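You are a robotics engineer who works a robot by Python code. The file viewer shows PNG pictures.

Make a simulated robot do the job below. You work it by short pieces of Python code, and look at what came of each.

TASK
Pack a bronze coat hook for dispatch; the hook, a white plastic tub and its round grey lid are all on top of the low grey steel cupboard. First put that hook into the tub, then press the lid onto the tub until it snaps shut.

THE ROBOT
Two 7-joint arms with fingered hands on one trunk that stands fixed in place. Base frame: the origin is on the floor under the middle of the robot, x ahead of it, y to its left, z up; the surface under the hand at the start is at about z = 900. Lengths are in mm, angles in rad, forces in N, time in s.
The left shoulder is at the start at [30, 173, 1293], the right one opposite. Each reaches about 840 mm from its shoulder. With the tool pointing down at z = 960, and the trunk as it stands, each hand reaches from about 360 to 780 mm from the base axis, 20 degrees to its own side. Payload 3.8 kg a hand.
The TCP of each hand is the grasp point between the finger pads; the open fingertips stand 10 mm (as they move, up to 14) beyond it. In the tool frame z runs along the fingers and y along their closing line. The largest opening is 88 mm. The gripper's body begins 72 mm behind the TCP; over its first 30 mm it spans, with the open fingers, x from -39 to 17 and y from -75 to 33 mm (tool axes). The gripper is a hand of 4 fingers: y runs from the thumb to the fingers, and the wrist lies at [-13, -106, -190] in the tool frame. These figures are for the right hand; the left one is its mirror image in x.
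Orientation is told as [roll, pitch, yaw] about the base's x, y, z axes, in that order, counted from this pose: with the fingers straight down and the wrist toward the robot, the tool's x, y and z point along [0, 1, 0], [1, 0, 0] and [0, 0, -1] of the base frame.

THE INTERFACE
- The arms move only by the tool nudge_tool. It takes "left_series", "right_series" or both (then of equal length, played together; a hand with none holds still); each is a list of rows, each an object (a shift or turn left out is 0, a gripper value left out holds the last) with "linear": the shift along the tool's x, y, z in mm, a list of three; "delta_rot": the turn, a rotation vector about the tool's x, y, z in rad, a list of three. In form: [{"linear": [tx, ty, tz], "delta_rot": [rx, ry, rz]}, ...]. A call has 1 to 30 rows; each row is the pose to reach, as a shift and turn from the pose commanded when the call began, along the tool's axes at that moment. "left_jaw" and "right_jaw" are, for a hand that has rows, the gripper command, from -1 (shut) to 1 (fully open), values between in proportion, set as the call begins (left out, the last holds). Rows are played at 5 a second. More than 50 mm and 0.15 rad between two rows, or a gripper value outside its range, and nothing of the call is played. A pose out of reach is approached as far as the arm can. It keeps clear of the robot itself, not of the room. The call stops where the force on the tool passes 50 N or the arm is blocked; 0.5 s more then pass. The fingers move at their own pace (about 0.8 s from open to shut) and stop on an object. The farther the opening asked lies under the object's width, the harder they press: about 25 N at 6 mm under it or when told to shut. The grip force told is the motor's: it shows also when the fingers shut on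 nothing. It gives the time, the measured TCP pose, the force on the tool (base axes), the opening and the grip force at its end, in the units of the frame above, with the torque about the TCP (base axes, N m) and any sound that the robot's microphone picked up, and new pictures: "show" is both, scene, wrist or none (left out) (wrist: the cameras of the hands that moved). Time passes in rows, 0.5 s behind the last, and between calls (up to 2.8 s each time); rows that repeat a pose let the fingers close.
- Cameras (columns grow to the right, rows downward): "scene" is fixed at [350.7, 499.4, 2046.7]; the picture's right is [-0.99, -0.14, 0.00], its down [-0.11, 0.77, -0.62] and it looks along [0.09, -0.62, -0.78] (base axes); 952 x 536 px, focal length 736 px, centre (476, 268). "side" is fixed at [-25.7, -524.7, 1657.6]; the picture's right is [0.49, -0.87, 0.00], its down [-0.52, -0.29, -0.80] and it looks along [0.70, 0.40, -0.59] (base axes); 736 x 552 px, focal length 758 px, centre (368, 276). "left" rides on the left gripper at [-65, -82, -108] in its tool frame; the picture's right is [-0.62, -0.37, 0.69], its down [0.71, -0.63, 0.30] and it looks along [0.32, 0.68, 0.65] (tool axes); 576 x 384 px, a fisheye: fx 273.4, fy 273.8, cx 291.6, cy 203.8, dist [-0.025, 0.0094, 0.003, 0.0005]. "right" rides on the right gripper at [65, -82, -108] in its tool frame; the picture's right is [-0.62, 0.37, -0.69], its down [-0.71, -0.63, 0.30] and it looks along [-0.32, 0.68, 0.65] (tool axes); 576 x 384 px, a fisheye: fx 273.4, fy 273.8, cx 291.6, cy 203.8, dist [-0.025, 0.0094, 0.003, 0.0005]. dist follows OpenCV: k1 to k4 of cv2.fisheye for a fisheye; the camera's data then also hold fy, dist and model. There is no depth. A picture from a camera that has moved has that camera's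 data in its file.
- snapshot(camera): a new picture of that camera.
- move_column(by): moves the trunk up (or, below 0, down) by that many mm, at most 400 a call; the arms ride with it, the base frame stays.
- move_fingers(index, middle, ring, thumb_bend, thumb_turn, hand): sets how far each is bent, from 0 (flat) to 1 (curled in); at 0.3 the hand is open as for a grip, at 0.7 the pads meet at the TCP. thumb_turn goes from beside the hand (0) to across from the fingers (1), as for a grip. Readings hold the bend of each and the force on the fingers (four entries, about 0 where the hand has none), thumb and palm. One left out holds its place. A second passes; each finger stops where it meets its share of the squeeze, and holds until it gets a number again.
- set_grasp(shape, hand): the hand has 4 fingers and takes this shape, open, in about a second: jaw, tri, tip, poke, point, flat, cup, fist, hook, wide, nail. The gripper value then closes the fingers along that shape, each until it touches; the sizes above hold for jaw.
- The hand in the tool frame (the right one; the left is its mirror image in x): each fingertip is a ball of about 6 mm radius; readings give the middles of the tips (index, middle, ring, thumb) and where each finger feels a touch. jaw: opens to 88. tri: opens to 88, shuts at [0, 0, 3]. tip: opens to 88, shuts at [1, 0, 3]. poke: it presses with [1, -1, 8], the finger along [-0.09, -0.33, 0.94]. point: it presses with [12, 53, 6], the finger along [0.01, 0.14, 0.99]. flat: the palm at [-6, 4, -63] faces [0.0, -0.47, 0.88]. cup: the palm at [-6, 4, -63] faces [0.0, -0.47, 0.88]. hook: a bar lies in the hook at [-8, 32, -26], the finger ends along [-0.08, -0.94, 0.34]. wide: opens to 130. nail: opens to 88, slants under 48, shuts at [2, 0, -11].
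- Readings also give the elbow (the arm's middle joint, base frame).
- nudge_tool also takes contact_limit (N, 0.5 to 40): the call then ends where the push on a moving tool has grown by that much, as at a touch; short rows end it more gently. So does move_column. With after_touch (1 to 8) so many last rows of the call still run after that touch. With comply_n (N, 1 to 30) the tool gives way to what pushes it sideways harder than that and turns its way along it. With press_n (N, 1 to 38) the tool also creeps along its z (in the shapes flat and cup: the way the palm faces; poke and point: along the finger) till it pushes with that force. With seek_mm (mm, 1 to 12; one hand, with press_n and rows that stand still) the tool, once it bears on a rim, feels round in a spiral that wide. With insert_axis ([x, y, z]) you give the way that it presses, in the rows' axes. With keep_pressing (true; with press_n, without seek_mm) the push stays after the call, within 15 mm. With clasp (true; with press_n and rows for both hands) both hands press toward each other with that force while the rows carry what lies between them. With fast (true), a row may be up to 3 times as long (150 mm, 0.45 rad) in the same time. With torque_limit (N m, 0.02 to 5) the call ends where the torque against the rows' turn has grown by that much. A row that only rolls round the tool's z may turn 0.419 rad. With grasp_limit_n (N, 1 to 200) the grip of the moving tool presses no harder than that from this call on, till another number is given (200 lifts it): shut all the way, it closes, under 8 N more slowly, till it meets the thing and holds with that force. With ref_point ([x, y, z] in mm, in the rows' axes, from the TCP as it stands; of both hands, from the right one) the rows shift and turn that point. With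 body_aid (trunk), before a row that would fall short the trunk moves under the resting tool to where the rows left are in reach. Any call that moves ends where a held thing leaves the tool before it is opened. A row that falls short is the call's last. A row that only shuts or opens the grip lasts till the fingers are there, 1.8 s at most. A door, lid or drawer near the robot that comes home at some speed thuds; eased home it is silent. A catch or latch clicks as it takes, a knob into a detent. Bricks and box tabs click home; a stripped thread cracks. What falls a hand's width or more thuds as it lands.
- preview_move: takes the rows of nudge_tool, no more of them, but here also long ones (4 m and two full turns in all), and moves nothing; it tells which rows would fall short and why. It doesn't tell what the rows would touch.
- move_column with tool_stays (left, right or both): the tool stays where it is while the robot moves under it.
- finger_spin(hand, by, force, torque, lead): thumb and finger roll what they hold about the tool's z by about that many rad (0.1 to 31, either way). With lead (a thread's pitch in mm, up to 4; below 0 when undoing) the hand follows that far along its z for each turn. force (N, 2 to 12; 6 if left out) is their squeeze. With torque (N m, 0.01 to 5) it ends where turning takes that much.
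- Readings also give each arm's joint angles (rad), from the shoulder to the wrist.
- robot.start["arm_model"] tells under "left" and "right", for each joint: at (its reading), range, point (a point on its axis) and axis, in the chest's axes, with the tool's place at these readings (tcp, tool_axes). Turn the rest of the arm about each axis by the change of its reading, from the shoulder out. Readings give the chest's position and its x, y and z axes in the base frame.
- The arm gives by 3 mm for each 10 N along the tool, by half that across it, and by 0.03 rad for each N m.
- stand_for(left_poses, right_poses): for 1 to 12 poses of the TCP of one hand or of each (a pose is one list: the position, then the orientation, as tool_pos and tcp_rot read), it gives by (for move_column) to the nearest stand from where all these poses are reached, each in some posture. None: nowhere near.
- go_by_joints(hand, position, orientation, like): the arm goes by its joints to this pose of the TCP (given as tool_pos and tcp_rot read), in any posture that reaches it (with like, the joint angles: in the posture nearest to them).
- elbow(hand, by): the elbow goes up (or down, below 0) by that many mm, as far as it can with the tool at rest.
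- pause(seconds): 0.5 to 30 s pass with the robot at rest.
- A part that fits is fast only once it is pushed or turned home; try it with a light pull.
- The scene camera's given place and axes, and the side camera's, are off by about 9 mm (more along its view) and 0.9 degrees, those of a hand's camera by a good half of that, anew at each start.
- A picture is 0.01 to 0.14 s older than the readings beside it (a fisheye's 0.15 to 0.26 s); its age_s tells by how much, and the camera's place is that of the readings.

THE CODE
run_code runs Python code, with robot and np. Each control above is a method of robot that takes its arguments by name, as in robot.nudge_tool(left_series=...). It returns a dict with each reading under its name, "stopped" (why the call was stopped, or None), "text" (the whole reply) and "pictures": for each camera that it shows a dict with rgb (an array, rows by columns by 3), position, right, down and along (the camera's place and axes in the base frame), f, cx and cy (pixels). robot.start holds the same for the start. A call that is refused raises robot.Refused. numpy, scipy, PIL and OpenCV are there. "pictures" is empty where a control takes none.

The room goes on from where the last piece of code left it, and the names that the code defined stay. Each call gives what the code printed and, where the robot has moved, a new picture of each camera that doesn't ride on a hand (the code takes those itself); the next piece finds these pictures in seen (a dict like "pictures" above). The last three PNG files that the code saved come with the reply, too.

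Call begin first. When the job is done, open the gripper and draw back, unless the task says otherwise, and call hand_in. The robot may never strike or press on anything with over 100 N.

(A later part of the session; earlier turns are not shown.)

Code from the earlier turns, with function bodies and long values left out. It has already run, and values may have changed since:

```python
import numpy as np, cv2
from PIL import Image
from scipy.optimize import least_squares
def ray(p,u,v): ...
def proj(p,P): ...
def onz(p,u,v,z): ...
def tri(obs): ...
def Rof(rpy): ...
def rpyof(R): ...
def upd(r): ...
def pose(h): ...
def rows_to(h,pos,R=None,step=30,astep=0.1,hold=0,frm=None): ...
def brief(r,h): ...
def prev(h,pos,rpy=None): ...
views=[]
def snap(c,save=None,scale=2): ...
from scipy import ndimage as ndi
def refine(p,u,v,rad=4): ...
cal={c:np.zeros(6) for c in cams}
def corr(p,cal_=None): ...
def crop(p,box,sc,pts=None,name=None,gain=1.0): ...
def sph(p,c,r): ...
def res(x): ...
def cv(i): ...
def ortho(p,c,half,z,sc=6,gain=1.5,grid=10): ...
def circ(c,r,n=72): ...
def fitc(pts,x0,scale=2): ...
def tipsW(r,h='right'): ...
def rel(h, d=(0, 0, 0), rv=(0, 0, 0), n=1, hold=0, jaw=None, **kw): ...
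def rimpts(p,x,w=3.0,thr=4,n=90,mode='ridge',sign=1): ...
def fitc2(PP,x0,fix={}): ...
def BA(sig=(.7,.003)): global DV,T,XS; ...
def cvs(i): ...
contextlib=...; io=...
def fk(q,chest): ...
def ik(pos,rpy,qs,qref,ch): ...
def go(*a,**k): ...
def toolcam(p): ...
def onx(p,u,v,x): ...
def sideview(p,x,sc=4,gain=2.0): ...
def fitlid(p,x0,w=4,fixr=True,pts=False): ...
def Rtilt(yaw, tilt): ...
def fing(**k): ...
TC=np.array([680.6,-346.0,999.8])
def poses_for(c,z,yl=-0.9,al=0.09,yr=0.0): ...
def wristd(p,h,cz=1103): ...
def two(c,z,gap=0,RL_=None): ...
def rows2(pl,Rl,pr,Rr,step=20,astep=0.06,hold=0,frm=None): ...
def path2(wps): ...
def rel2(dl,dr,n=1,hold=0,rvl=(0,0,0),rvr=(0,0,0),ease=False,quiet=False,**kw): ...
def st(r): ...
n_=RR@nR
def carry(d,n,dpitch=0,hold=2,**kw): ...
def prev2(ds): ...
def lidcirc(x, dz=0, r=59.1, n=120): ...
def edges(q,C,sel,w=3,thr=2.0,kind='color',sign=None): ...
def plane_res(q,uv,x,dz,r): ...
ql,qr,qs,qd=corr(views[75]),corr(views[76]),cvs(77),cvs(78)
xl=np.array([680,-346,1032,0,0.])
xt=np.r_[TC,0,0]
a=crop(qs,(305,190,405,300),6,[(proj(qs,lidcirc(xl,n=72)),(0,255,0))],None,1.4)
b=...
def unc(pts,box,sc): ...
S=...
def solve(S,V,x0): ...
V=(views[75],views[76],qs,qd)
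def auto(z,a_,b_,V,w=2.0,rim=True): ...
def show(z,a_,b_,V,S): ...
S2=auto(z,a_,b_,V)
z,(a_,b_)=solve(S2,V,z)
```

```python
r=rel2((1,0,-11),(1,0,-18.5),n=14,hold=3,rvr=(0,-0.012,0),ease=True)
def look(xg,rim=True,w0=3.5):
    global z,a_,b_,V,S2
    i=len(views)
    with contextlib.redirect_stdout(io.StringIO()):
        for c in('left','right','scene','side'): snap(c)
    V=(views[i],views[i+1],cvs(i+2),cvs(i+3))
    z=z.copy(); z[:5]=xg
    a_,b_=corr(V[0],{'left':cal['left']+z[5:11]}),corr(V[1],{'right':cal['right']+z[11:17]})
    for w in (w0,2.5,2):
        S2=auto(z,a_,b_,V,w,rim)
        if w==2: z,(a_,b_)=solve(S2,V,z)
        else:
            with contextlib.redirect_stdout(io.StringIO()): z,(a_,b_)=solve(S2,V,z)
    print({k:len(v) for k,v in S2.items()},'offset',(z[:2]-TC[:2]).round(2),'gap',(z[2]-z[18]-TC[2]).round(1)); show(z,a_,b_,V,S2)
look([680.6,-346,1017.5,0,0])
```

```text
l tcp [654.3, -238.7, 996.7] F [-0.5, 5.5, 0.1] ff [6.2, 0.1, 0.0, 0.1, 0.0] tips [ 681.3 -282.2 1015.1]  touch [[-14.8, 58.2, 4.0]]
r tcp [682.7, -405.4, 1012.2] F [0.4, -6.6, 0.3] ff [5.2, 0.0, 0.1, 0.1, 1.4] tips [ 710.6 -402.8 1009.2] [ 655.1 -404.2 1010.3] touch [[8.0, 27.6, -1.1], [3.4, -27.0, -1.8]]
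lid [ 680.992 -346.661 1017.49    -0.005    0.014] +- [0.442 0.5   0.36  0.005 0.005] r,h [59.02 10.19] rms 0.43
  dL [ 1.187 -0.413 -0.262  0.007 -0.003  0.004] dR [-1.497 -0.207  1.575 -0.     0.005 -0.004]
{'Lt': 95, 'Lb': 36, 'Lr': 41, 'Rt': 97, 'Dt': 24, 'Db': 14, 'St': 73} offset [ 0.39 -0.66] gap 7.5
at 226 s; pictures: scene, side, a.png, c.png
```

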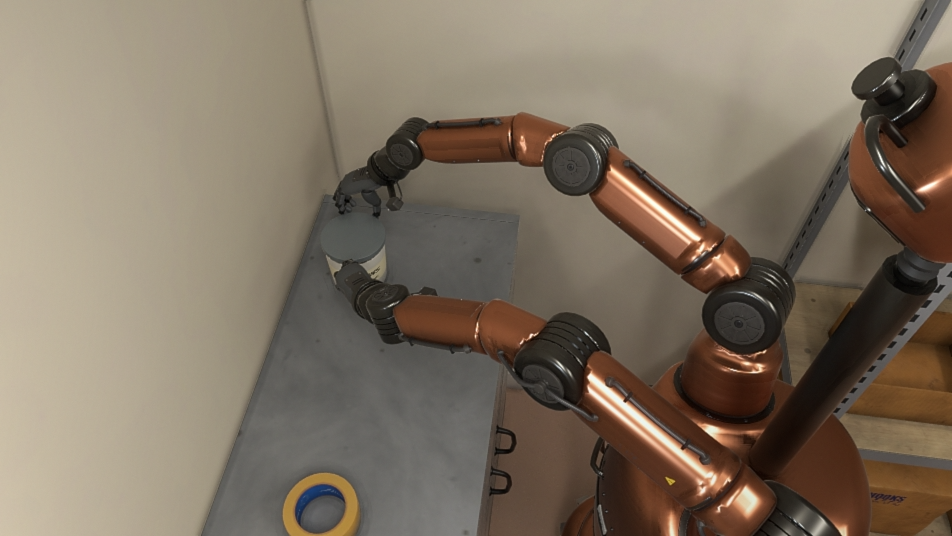

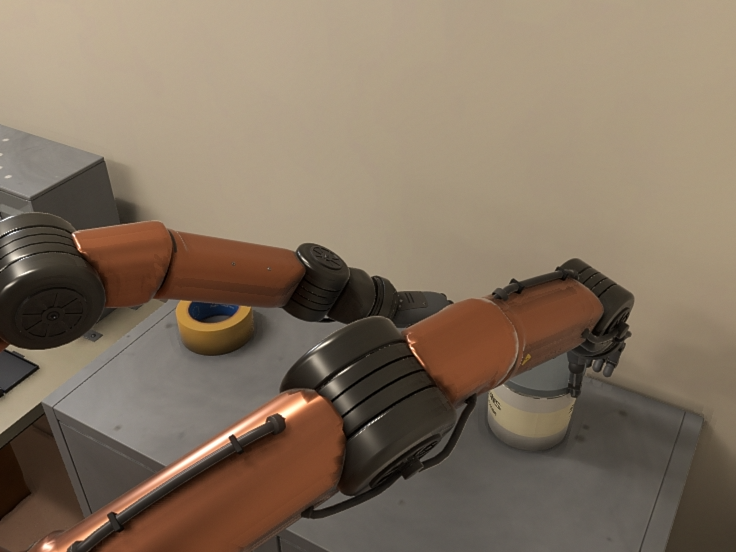

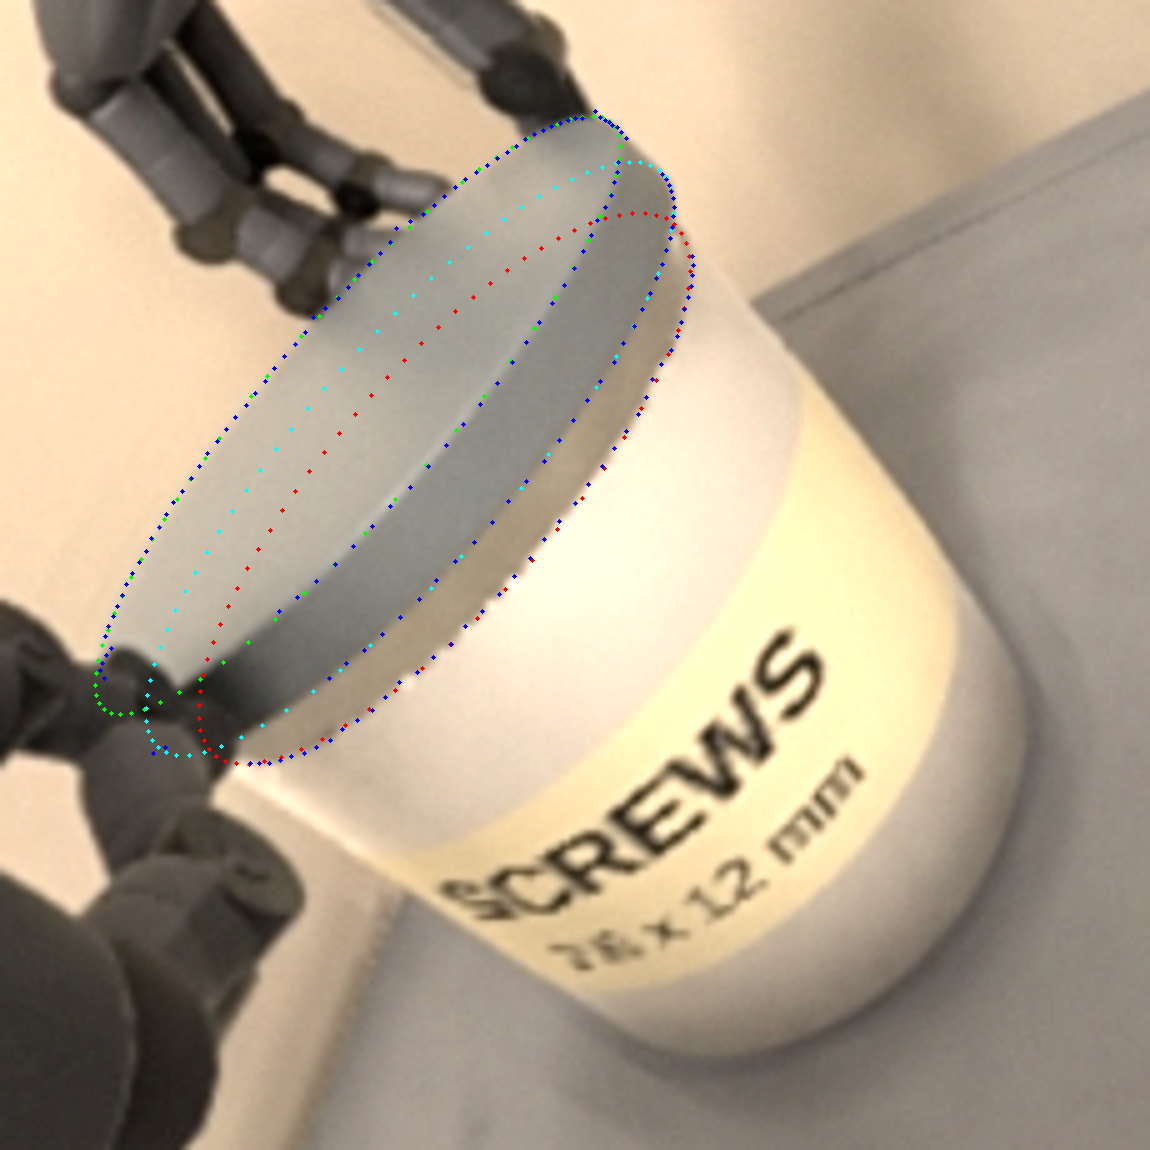

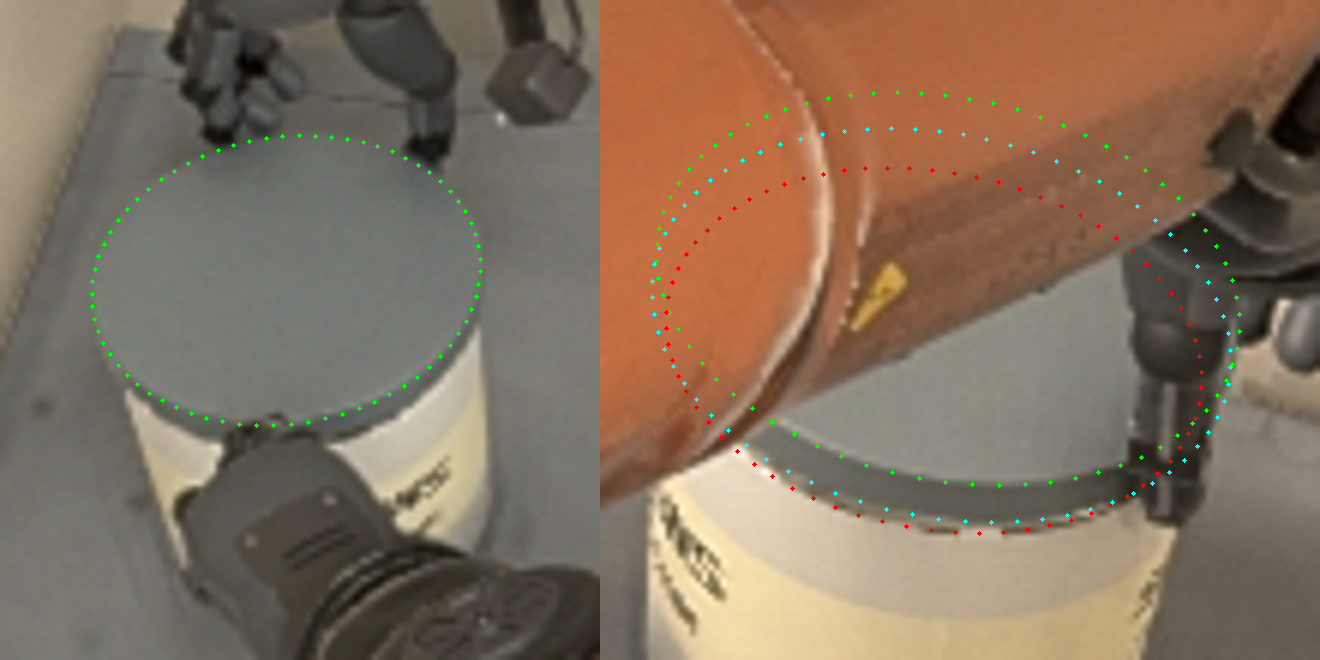

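```python
r=rel2((-0.3,0.5,-6),(-0.3,0.5,-5),n=6,hold=4,ease=True)
tot=5.5
for k in range(7):
    r=rel2((0,0,-1.7),(0,0,-1.7),n=2,hold=5); tot+=1.7
    fz=r['left_contact_force'][2]+r['right_contact_force'][2]; print('  down',round(tot,1),'Fz',round(fz,1))
    if fz>1.6: break
look([680.6,-346,1017.5-tot+0.7,0,0],rim=False)
```

```text
l tcp [652.3, -238.0, 990.2] F [-1.3, 6.2, -0.6] ff [6.1, 0.0, 0.0, 0.0, 0.1] tips [ 679.2 -280.  1008.3]  touch [[-15.4, 57.8, 3.1]]
r tcp [681.6, -404.4, 1008.7] F [2.4, -5.6, 0.4] ff [5.2, 0.1, 0.0, 0.0, 1.5] tips [ 709.5 -401.8 1005.7] [ 654.  -403.2 1006.8] touch [[7.3, 27.5, -0.8], [2.5, -26.7, -1.8]]
l tcp [654.2, -239.4, 988.8] F [-0.4, 4.2, 0.6] ff [4.4, 0.0, 0.0, 0.0, 0.0] tips [ 680.8 -282.9 1009.2]  touch [[-15.1, 58.1, 2.5]]
r tcp [681.5, -402.9, 1006.3] F [0.9, -4.1, 0.2] ff [3.0, 0.0, 0.1, 0.0, 1.0] tips [ 713.2 -400.6 1004.1] [ 652.  -402.4 1003.7] touch [[7.7, 31.8, -1.2], [3.2, -28.5, 0.4]]
  down 7.2 Fz 0.8
l tcp [651.8, -240.2, 987.5] F [-0.9, 4.0, -0.4] ff [4.7, 0.0, 0.0, 0.1, 0.1] tips [ 678.6 -282.9 1007. ]  touch [[-14.6, 56.6, 3.4]]
r tcp [682.1, -403.4, 1005.2] F [1.0, -4.4, -0.4] ff [3.0, 0.0, 0.0, 0.0, 1.4] tips [ 713.8 -401.1 1003. ] [ 651.1 -402.6 1002.2] touch [[7.9, 31.6, -1.9], [4.5, -29.8, 0.5]]
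  down 8.9 Fz -0.8
l tcp [652.1, -239.2, 984.7] F [0.7, 3.3, -0.6] ff [4.1, 0.0, 0.0, 0.0, 0.0] tips [ 677.9 -282.2 1004.9]  touch [[-15.5, 57.1, 3.5]]
r tcp [683.2, -405.4, 1003.1] F [0.9, -4.0, -0.2] ff [2.2, 0.0, 0.0, 0.1, 1.7] tips [ 714.9 -403.  1000.9] [ 652.2 -404.6 1000.1] touch [[8.1, 30.3, -1.6], [3.6, -29.5, 1.8]]
  down 10.6 Fz -0.8
l tcp [654.0, -238.2, 982.9] F [0.3, 5.7, -0.6] ff [5.6, 0.1, 0.0, 0.0, 0.0] tips [ 679.8 -280.8 1000.5]  touch [[-15.5, 56.8, 4.0]]
r tcp [683.2, -403.4, 1001.2] F [-0.1, -5.3, -0.8] ff [3.6, 0.1, 0.0, 0.2, 1.7] tips [ 714.9 -401.1  999. ] [ 652.3 -402.6  998.2] touch [[7.2, 29.9, -1.3], [2.8, -30.5, 1.5]]
  down 12.3 Fz -1.4
l tcp [654.3, -239.7, 981.6] F [-0.4, 5.7, -0.6] ff [4.6, 0.0, 0.0, 0.1, 0.0] tips [ 681.5 -282.8 1004.9]  touch [[-16.0, 57.7, -0.7]]
r tcp [681.5, -403.6, 999.5] F [0.1, -4.4, -0.9] ff [3.0, 0.1, 0.0, 0.0, 1.5] tips [ 713.2 -401.3  997.3] [ 650.6 -402.8  996.5] touch [[6.4, 30.4, -2.1], [4.0, -29.5, 0.8]]
  down 14.0 Fz -1.5
l tcp [652.5, -238.3, 981.2] F [-0.3, 3.9, -0.1] ff [3.8, 0.0, 0.0, 0.1, 0.1] tips [ 678.2 -279.7 1000.5]  touch [[-15.1, 54.7, 3.4]]
r tcp [683.1, -402.5, 998.3] F [1.1, -4.0, 0.4] ff [3.3, 0.0, 0.0, 0.0, 1.5] tips [ 709.9 -400.3  995.7] [ 652.3 -402.   996. ] touch [[7.3, 27.4, -0.9], [2.9, -28.9, -1.7]]
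  down 15.7 Fz 0.3
l tcp [653.5, -241.0, 979.0] F [-0.9, 4.3, -0.1] ff [4.8, 0.0, 0.0, 0.1, 0.1] tips [ 680.2 -283.5  999.5]  touch [[-15.2, 56.4, 1.5]]
r tcp [683.2, -404.9, 997.7] F [-0.2, -4.4, 1.4] ff [4.1, 0.0, 0.1, 0.0, 1.6] tips [ 710.  -402.7  995.1] [ 653.1 -404.9  996. ] touch [[6.9, 27.3, -1.2], [2.9, -28.7, -2.0]]
  down 17.4 Fz 1.3
lid [ 679.779 -346.735 1002.696    0.007   -0.011] +- [0.546 0.52  0.581 0.005 0.004] r,h [59.01 10.24] rms 0.39
  dL [ 0.291 -0.12  -2.48   0.004 -0.003  0.003] dR [-0.072 -0.383  1.023 -0.003 -0.004 -0.002]
{'Lt': 95, 'Lb': 34, 'Lr': 0, 'Rt': 75, 'Dt': 22, 'Db': 24, 'St': 82} offset [-0.82 -0.74] gap -7.3
at 240 s; pictures: scene, side, a.png, c.png
```

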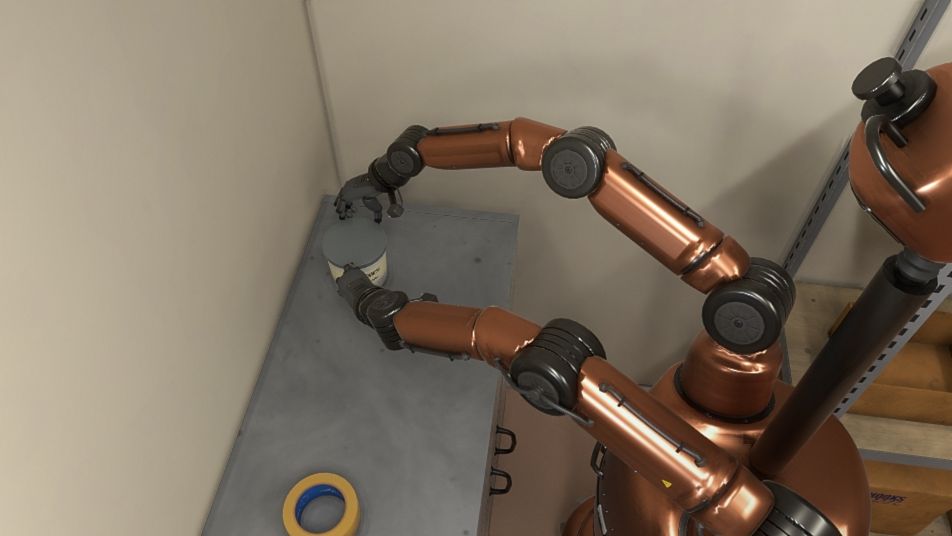

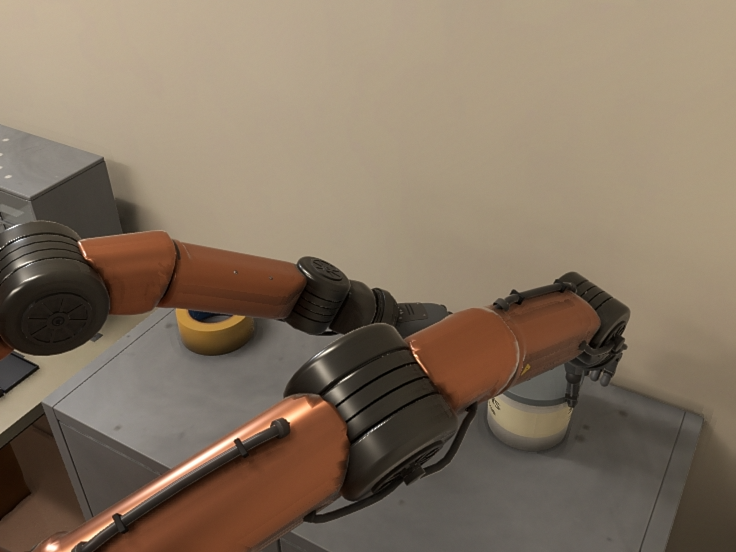

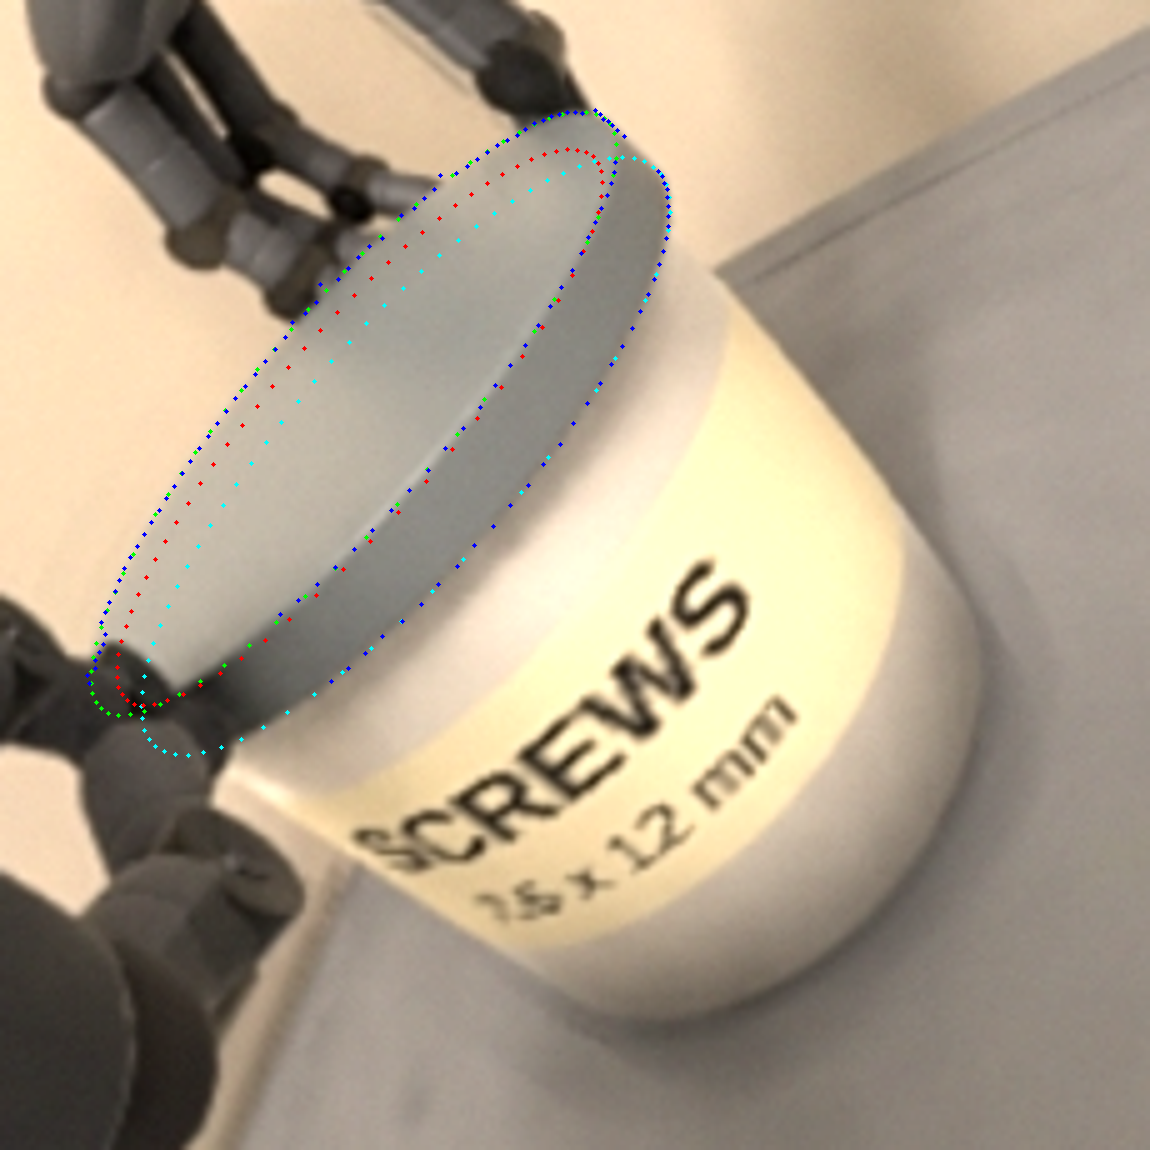

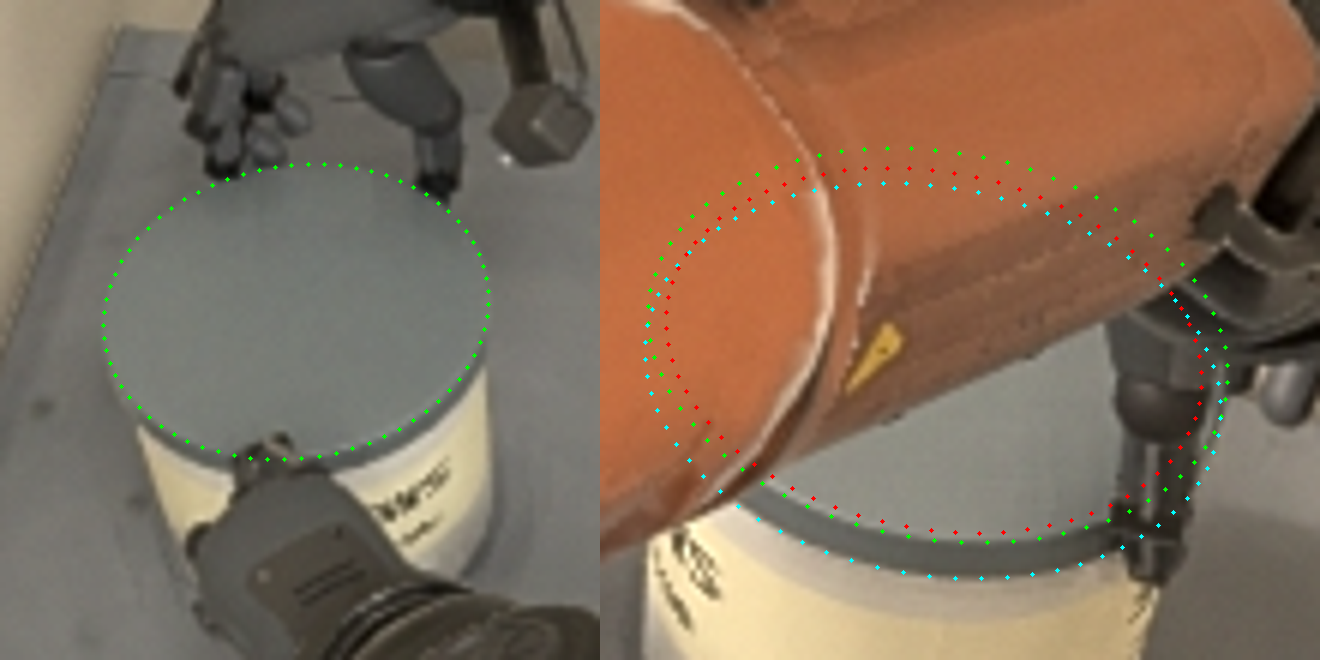

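```python
r=rel2(n_*3.5,-n_*3.5,n=5,hold=2,ease=True)
r=rel2(n_*12+[-4,0,0],-n_*12+[-4,0,0],n=6,hold=1,ease=True)
r=rel2((-15,15,45),(-12,0,45),n=8,hold=2,ease=True)
snap('left','a.png'); snap('right','b.png');
```

```text
l tcp [653.2, -237.1, 978.5] F [0.0, 1.6, 0.6] ff [1.4, 0.0, 0.0, 0.1, 0.0] tips [ 679.6 -281.2  998.1]  touch [[-14.2, 58.8, 2.1]]
r tcp [682.7, -407.7, 994.9] F [1.4, -1.9, 1.5] ff [1.2, 0.0, 0.0, 0.0, 0.5] tips [ 708.3 -403.4  991.7] [ 655.  -407.2  992.9] touch [[8.7, 24.9, -1.3], [3.8, -27.5, -3.7]]
l tcp [648.6, -224.4, 977.6] F [-0.7, 0.6, 0.1] ff [0.0, 0.1, 0.0, 0.1, 0.0] tips [ 676.  -267.6  997.3]  touch []
r tcp [678.7, -416.9, 997.2] F [-0.8, 0.6, 0.2] ff [0.0, 0.0, 0.1, 0.0, 0.1] tips [ 709.4 -413.6  994.7] [ 647.2 -415.3  994.4] touch []
l tcp [633.3, -210.3, 1023.9] F [0.4, 1.1, -0.2] ff [0.0, 0.0, 0.0, 0.0, 0.1] tips [ 660.7 -253.5 1043.6]  touch []
r tcp [667.3, -417.4, 1039.9] F [0.3, 0.7, -0.4] ff [0.1, 0.0, 0.0, 0.1, 0.1] tips [ 698.  -414.1 1037.4] [ 635.8 -415.8 1037.1] touch []
view 87 left
view 88 right
at 246 s; pictures: scene, side, a.png, b.png
```

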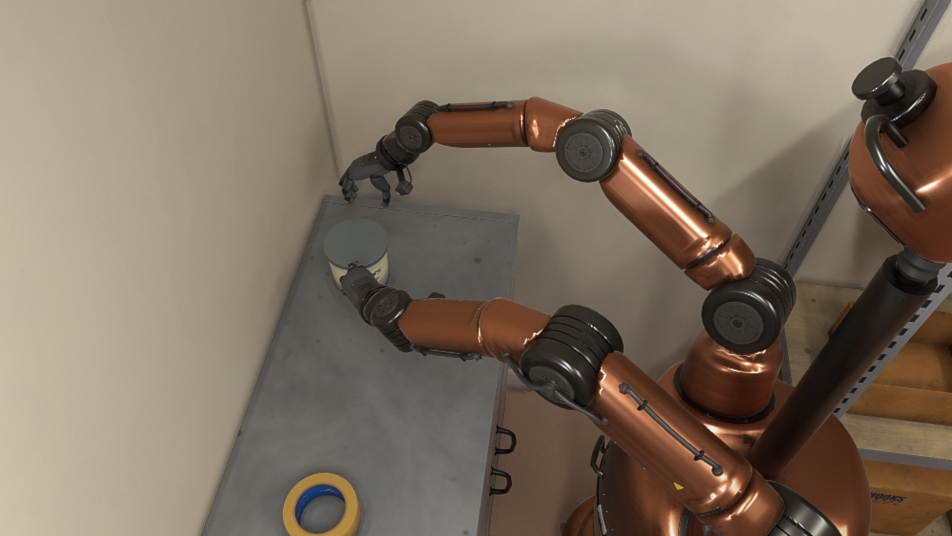

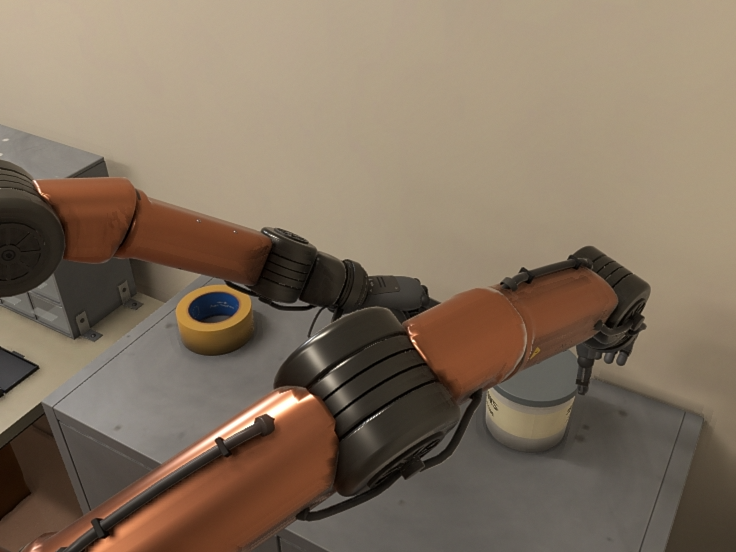

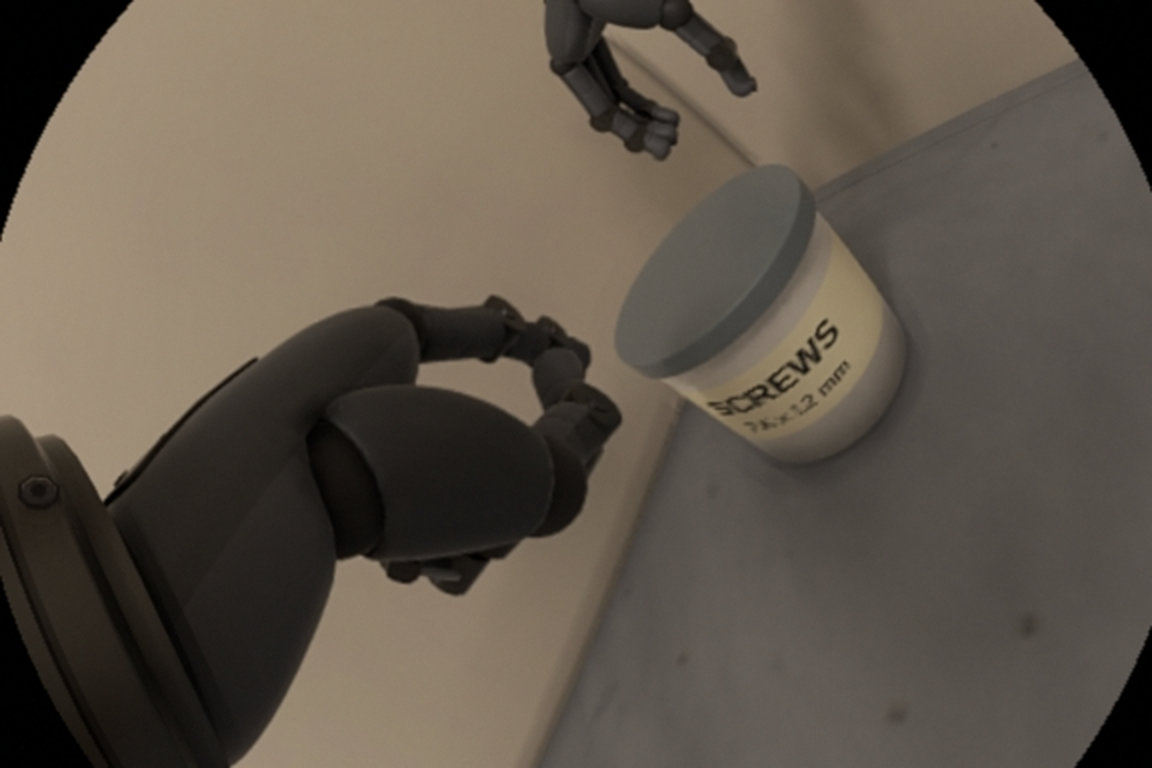

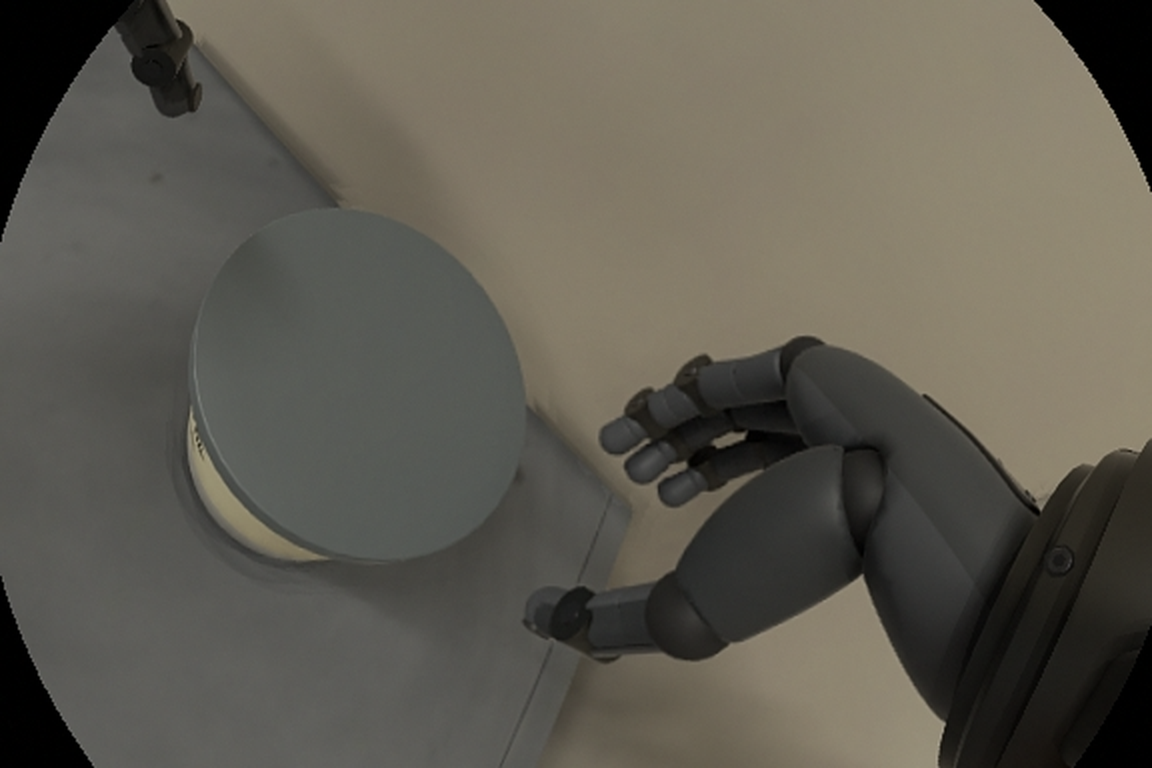

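```python
q=corr(views[88]); x=np.array([678.5,-346,1002.,0,0])
for w in (5,2.5,2):
    uv=edges(q,lidcirc(x),np.ones(120,bool),w)
    s_=least_squares(lambda c:plane_res(q,uv,np.r_[c,0,0],0,59.1),x[:3],loss='soft_l1'); x[:3]=s_.x
print('lid from right camera',x.round(1))
r=rel('left',(-70,80,0),n=8,hold=1)
r=rel('right',(0,25,5),n=3,hold=4,jaw=-1,grasp_limit_n=200); print(r['right_fingertips'])
RP=Rof([0,0,-0.3]); cc=np.array([679,-346,0.])
tp=np.array(r['right_fingertips']); mid=(tp[0]+tp[1]+2*tp[3])/4; print(mid)
tcp=cc-RP@mid; tcp[2]=1030
r=go('right',tcp,[0,0,-0.3],step=10,astep=0.05,hold=3); print(tipsW(r).round(1),r['right_joint angles'])
snap('left','a.png'); snap('right','b.png'); snap('scene'); snap('side');
```

```text
lid from right camera [ 676.3 -345.8 1004.5    0.     0. ]
left pos [563.9, -130.1, 1024.5] rot [-0.006, -0.373, -0.795] F [0.1, 0.0, 0.0] M [-0.02, 0.02, 0.02] w 80.5 g 0.1 stop None
    ["left joints allow a turn about the tool's z of: [1.745, -2.793]"]
    ff [0.0, 0.1, 0.0, 0.1, 0.0, 0.0] touch None
right pos [668.0, -391.8, 1044.6] rot [-0.001, -0.017, -0.054] F [0.3, 0.2, 1.0] M [0.01, 0.02, 0.01] w 4.0 g 0.0 stop None
    ["right joints allow a turn about the tool's z of: [1.396, -0.524]"]
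    ff [0.1, 0.0, 0.0, 0.0, 0.0, 0.1] touch None
[[4.5, 3.6, 3.5], [-8.7, 6.0, 2.7], [-22.7, 8.3, 0.2], [-0.2, -12.1, 2.5]]
[-1.15 -3.65  2.8 ]
right pos [682.4, -347.9, 1029.8] rot [-0.002, 0.001, -0.294] F [-0.7, -0.1, 0.9] M [0.0, -0.01, -0.03] w 0.1 g 25.4 stop None
    ["right joints allow a turn about the tool's z of: [1.047, -0.873]"]
[[ 682.9 -342.6 1027.1]
 [ 680.6 -355.7 1026.8]
 [ 678.5 -370.7 1029.7]
 [ 686.5 -349.1 1030.6]] [0.124, 0.895, -0.22, 1.068, -0.346, 0.469, 0.232]
view 89 left
view 90 right
view 91 scene
view 92 side
at 252 s; pictures: scene, side, a.png, b.png
```

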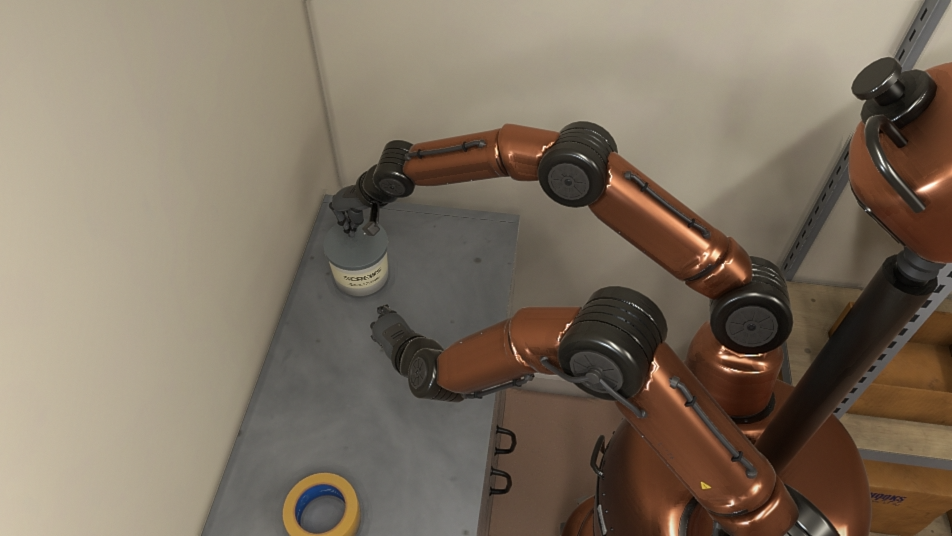

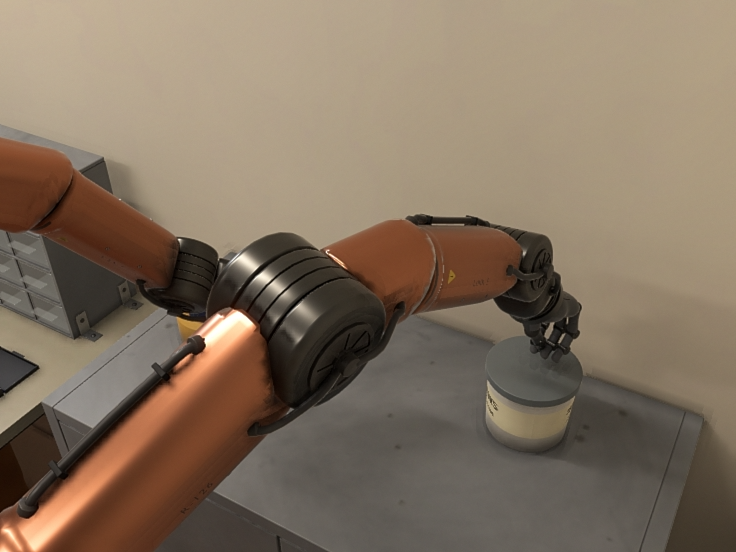

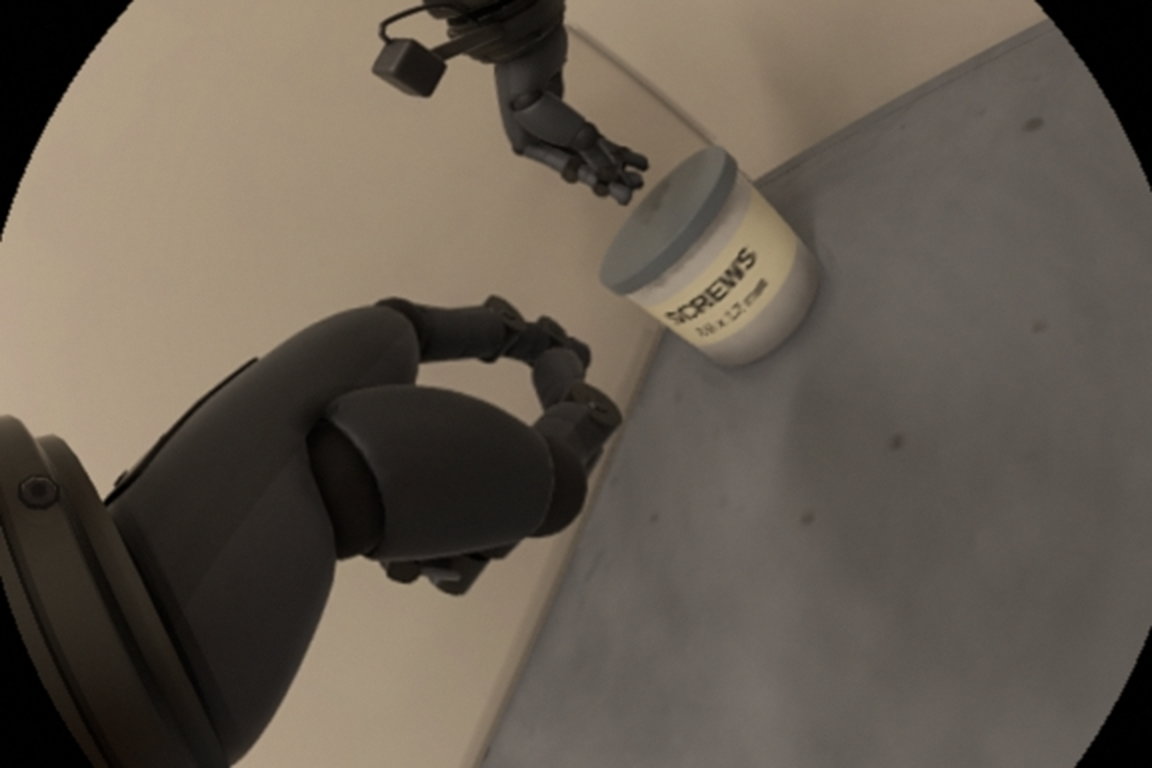

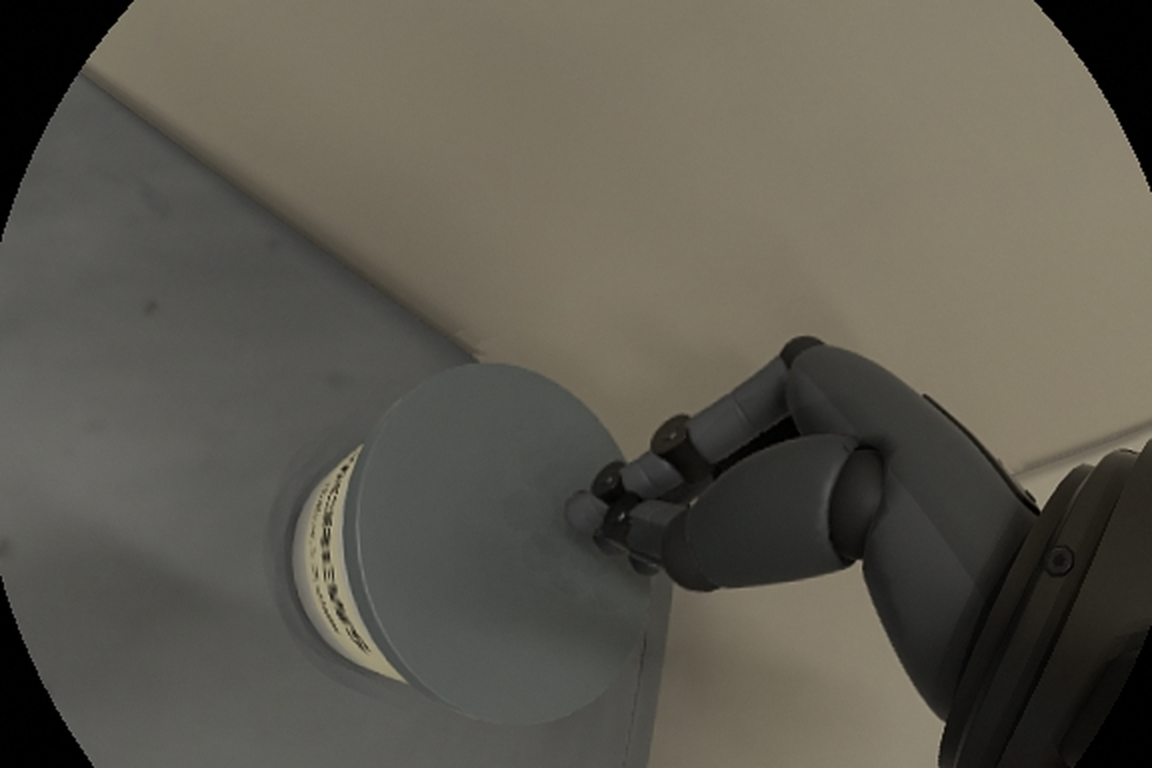

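```python
r=rel('right',(-4,3.5,-8),n=3,hold=1)
r=rel('right',(0,0,-16),n=14,contact_limit=3); print(tipsW(r).round(1))
for F in (10,20):
    r=rel('right',hold=12,press_n=F); print(tipsW(r)[:,2].round(1))
    if any(w in r['text'].lower() for w in('click','snap','sound')): print(r['text']); break
snap('left','a.png'); snap('right','b.png');
```

```text
right pos [677.5, -342.3, 1022.8] rot [-0.002, 0.001, -0.294] F [-0.6, 0.2, -0.3] M [0.02, -0.01, -0.04] w 0.1 g 25.4 stop None
    ["right joints allow a turn about the tool's z of: [1.047, -0.873]"]
    ff [0.0, 0.1, 0.0, 0.1, 0.0, 0.1] touch None
right pos [678.0, -342.0, 1010.4] rot [-0.002, 0.001, -0.294] F [0.6, -0.2, -0.1] M [0.01, -0.01, -0.03] w 0.1 g 25.2 stop stopped in row 13 (right hand): the force on the tool changed by as much as was asked; the commanded pose now lies on the row's line, as far along as the tool got
    ["right joints allow a turn about the tool's z of: [1.047, -0.873]", "stopped in row 13 (right hand): the force on the tool changed by as much as was asked; the commanded pose now lies on the row's line, as far along as the tool got"]
    ff [0.0, 0.0, 0.1, 0.0, 0.1, 0.0] touch None
[[ 675.1 -335.9 1010.7]
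 [ 671.5 -347.9 1010.9]
 [ 674.1 -364.8 1010.3]
 [ 684.3 -344.2 1012.5]]
right pos [678.5, -343.0, 1009.9] rot [-0.001, -0.009, -0.293] F [0.1, 0.3, 9.8] M [0.05, 0.03, 0.03] w 0.1 g 24.8 stop None
    ["right joints allow a turn about the tool's z of: [1.047, -0.873]"]
    ff [0.0, 0.0, 0.1, 0.0, 0.0, 0.0] touch None
[1009.7 1010.4 1009.8 1011.9]
right pos [679.8, -342.1, 1009.0] rot [0.002, -0.018, -0.293] F [0.2, 0.3, 21.1] M [0.05, 0.07, 0.02] w 0.1 g 25.3 stop None
    ["right joints allow a turn about the tool's z of: [1.047, -0.873]", 'heard: snap']
    ff [30.4, 0.0, 1.0, 0.1, 0.0, 0.1] touch [[3.0, -2.6, -0.5], None, [-19.6, 2.4, 5.9], None]
[1009.  1009.4 1008.8 1011. ]
clock: 262.4
left_tool_pos: [561.7, -129.4, 1025.2]
left_tcp_rot: [-0.003, -0.373, -0.795]
left_contact_force: [0.7, 1.0, 0.0]
left_mean force: [-0.07, -0.23, -0.12]
left_moment: [-0.01, 0.02, -0.04]
left_width: 80.5
left_grasp_force: 0.0
left_shape: point
left_bend: [0.29, 1.0, 1.0, 0.98, 0.87]
left_finger forces: [0.1, 0.0, 0.0, 0.0, 0.1, 0.1]
left_fingertips: [[-10.7, 53.8, -0.1], [7.9, -6.1, -49.3], [21.4, -7.6, -52.2], [-15.0, 26.2, -23.0]]
left_joint angles: [-0.75, 0.997, -0.545, 1.714, 2.26, 0.55, -2.44]
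left_elbow: [253.1, 55.5, 1373.7]
right_tool_pos: [679.8, -342.1, 1009.0]
right_tcp_rot: [0.002, -0.018, -0.293]
right_contact_force: [0.2, 0.3, 21.1]
right_mean force: [0.37, 0.0, 18.69]
right_moment: [0.05, 0.07, 0.02]
right_width: 0.1
right_grasp_force: 25.3
right_shape: jaw
right_bend: [0.74, 0.74, 0.71, 0.74, 1.0]
right_finger forces: [30.4, 0.0, 1.0, 0.1, 0.0, 0.1]
right_fingertips: [[5.6, -5.8, -0.1], [-7.5, -4.5, -0.5], [-23.0, 2.0, 0.2], [-0.4, 5.8, -1.9]]
right_touch: [[3.0, -2.6, -0.5], -, [-19.6, 2.4, 5.9], -]
right_joint angles: [0.119, 0.918, -0.243, 1.112, -0.351, 0.387, 0.26]
right_elbow: [304.8, -269.0, 1317.7]
right joints allow a turn about the tool's z of: [1.047, -0.873]
trunk travel left (down, up): [-180.0, 410.0]
chest position: [-0.3, 1.1, 1172.0]
chest axes: [[1.0, 0.0, 0.0016], [0.0, 1.0, -0.0008], [-0.0016, 0.0008, 1.0]]
heard: snap
view 93 left
view 94 right
at 262 s; pictures: scene, side, a.png, b.png
```

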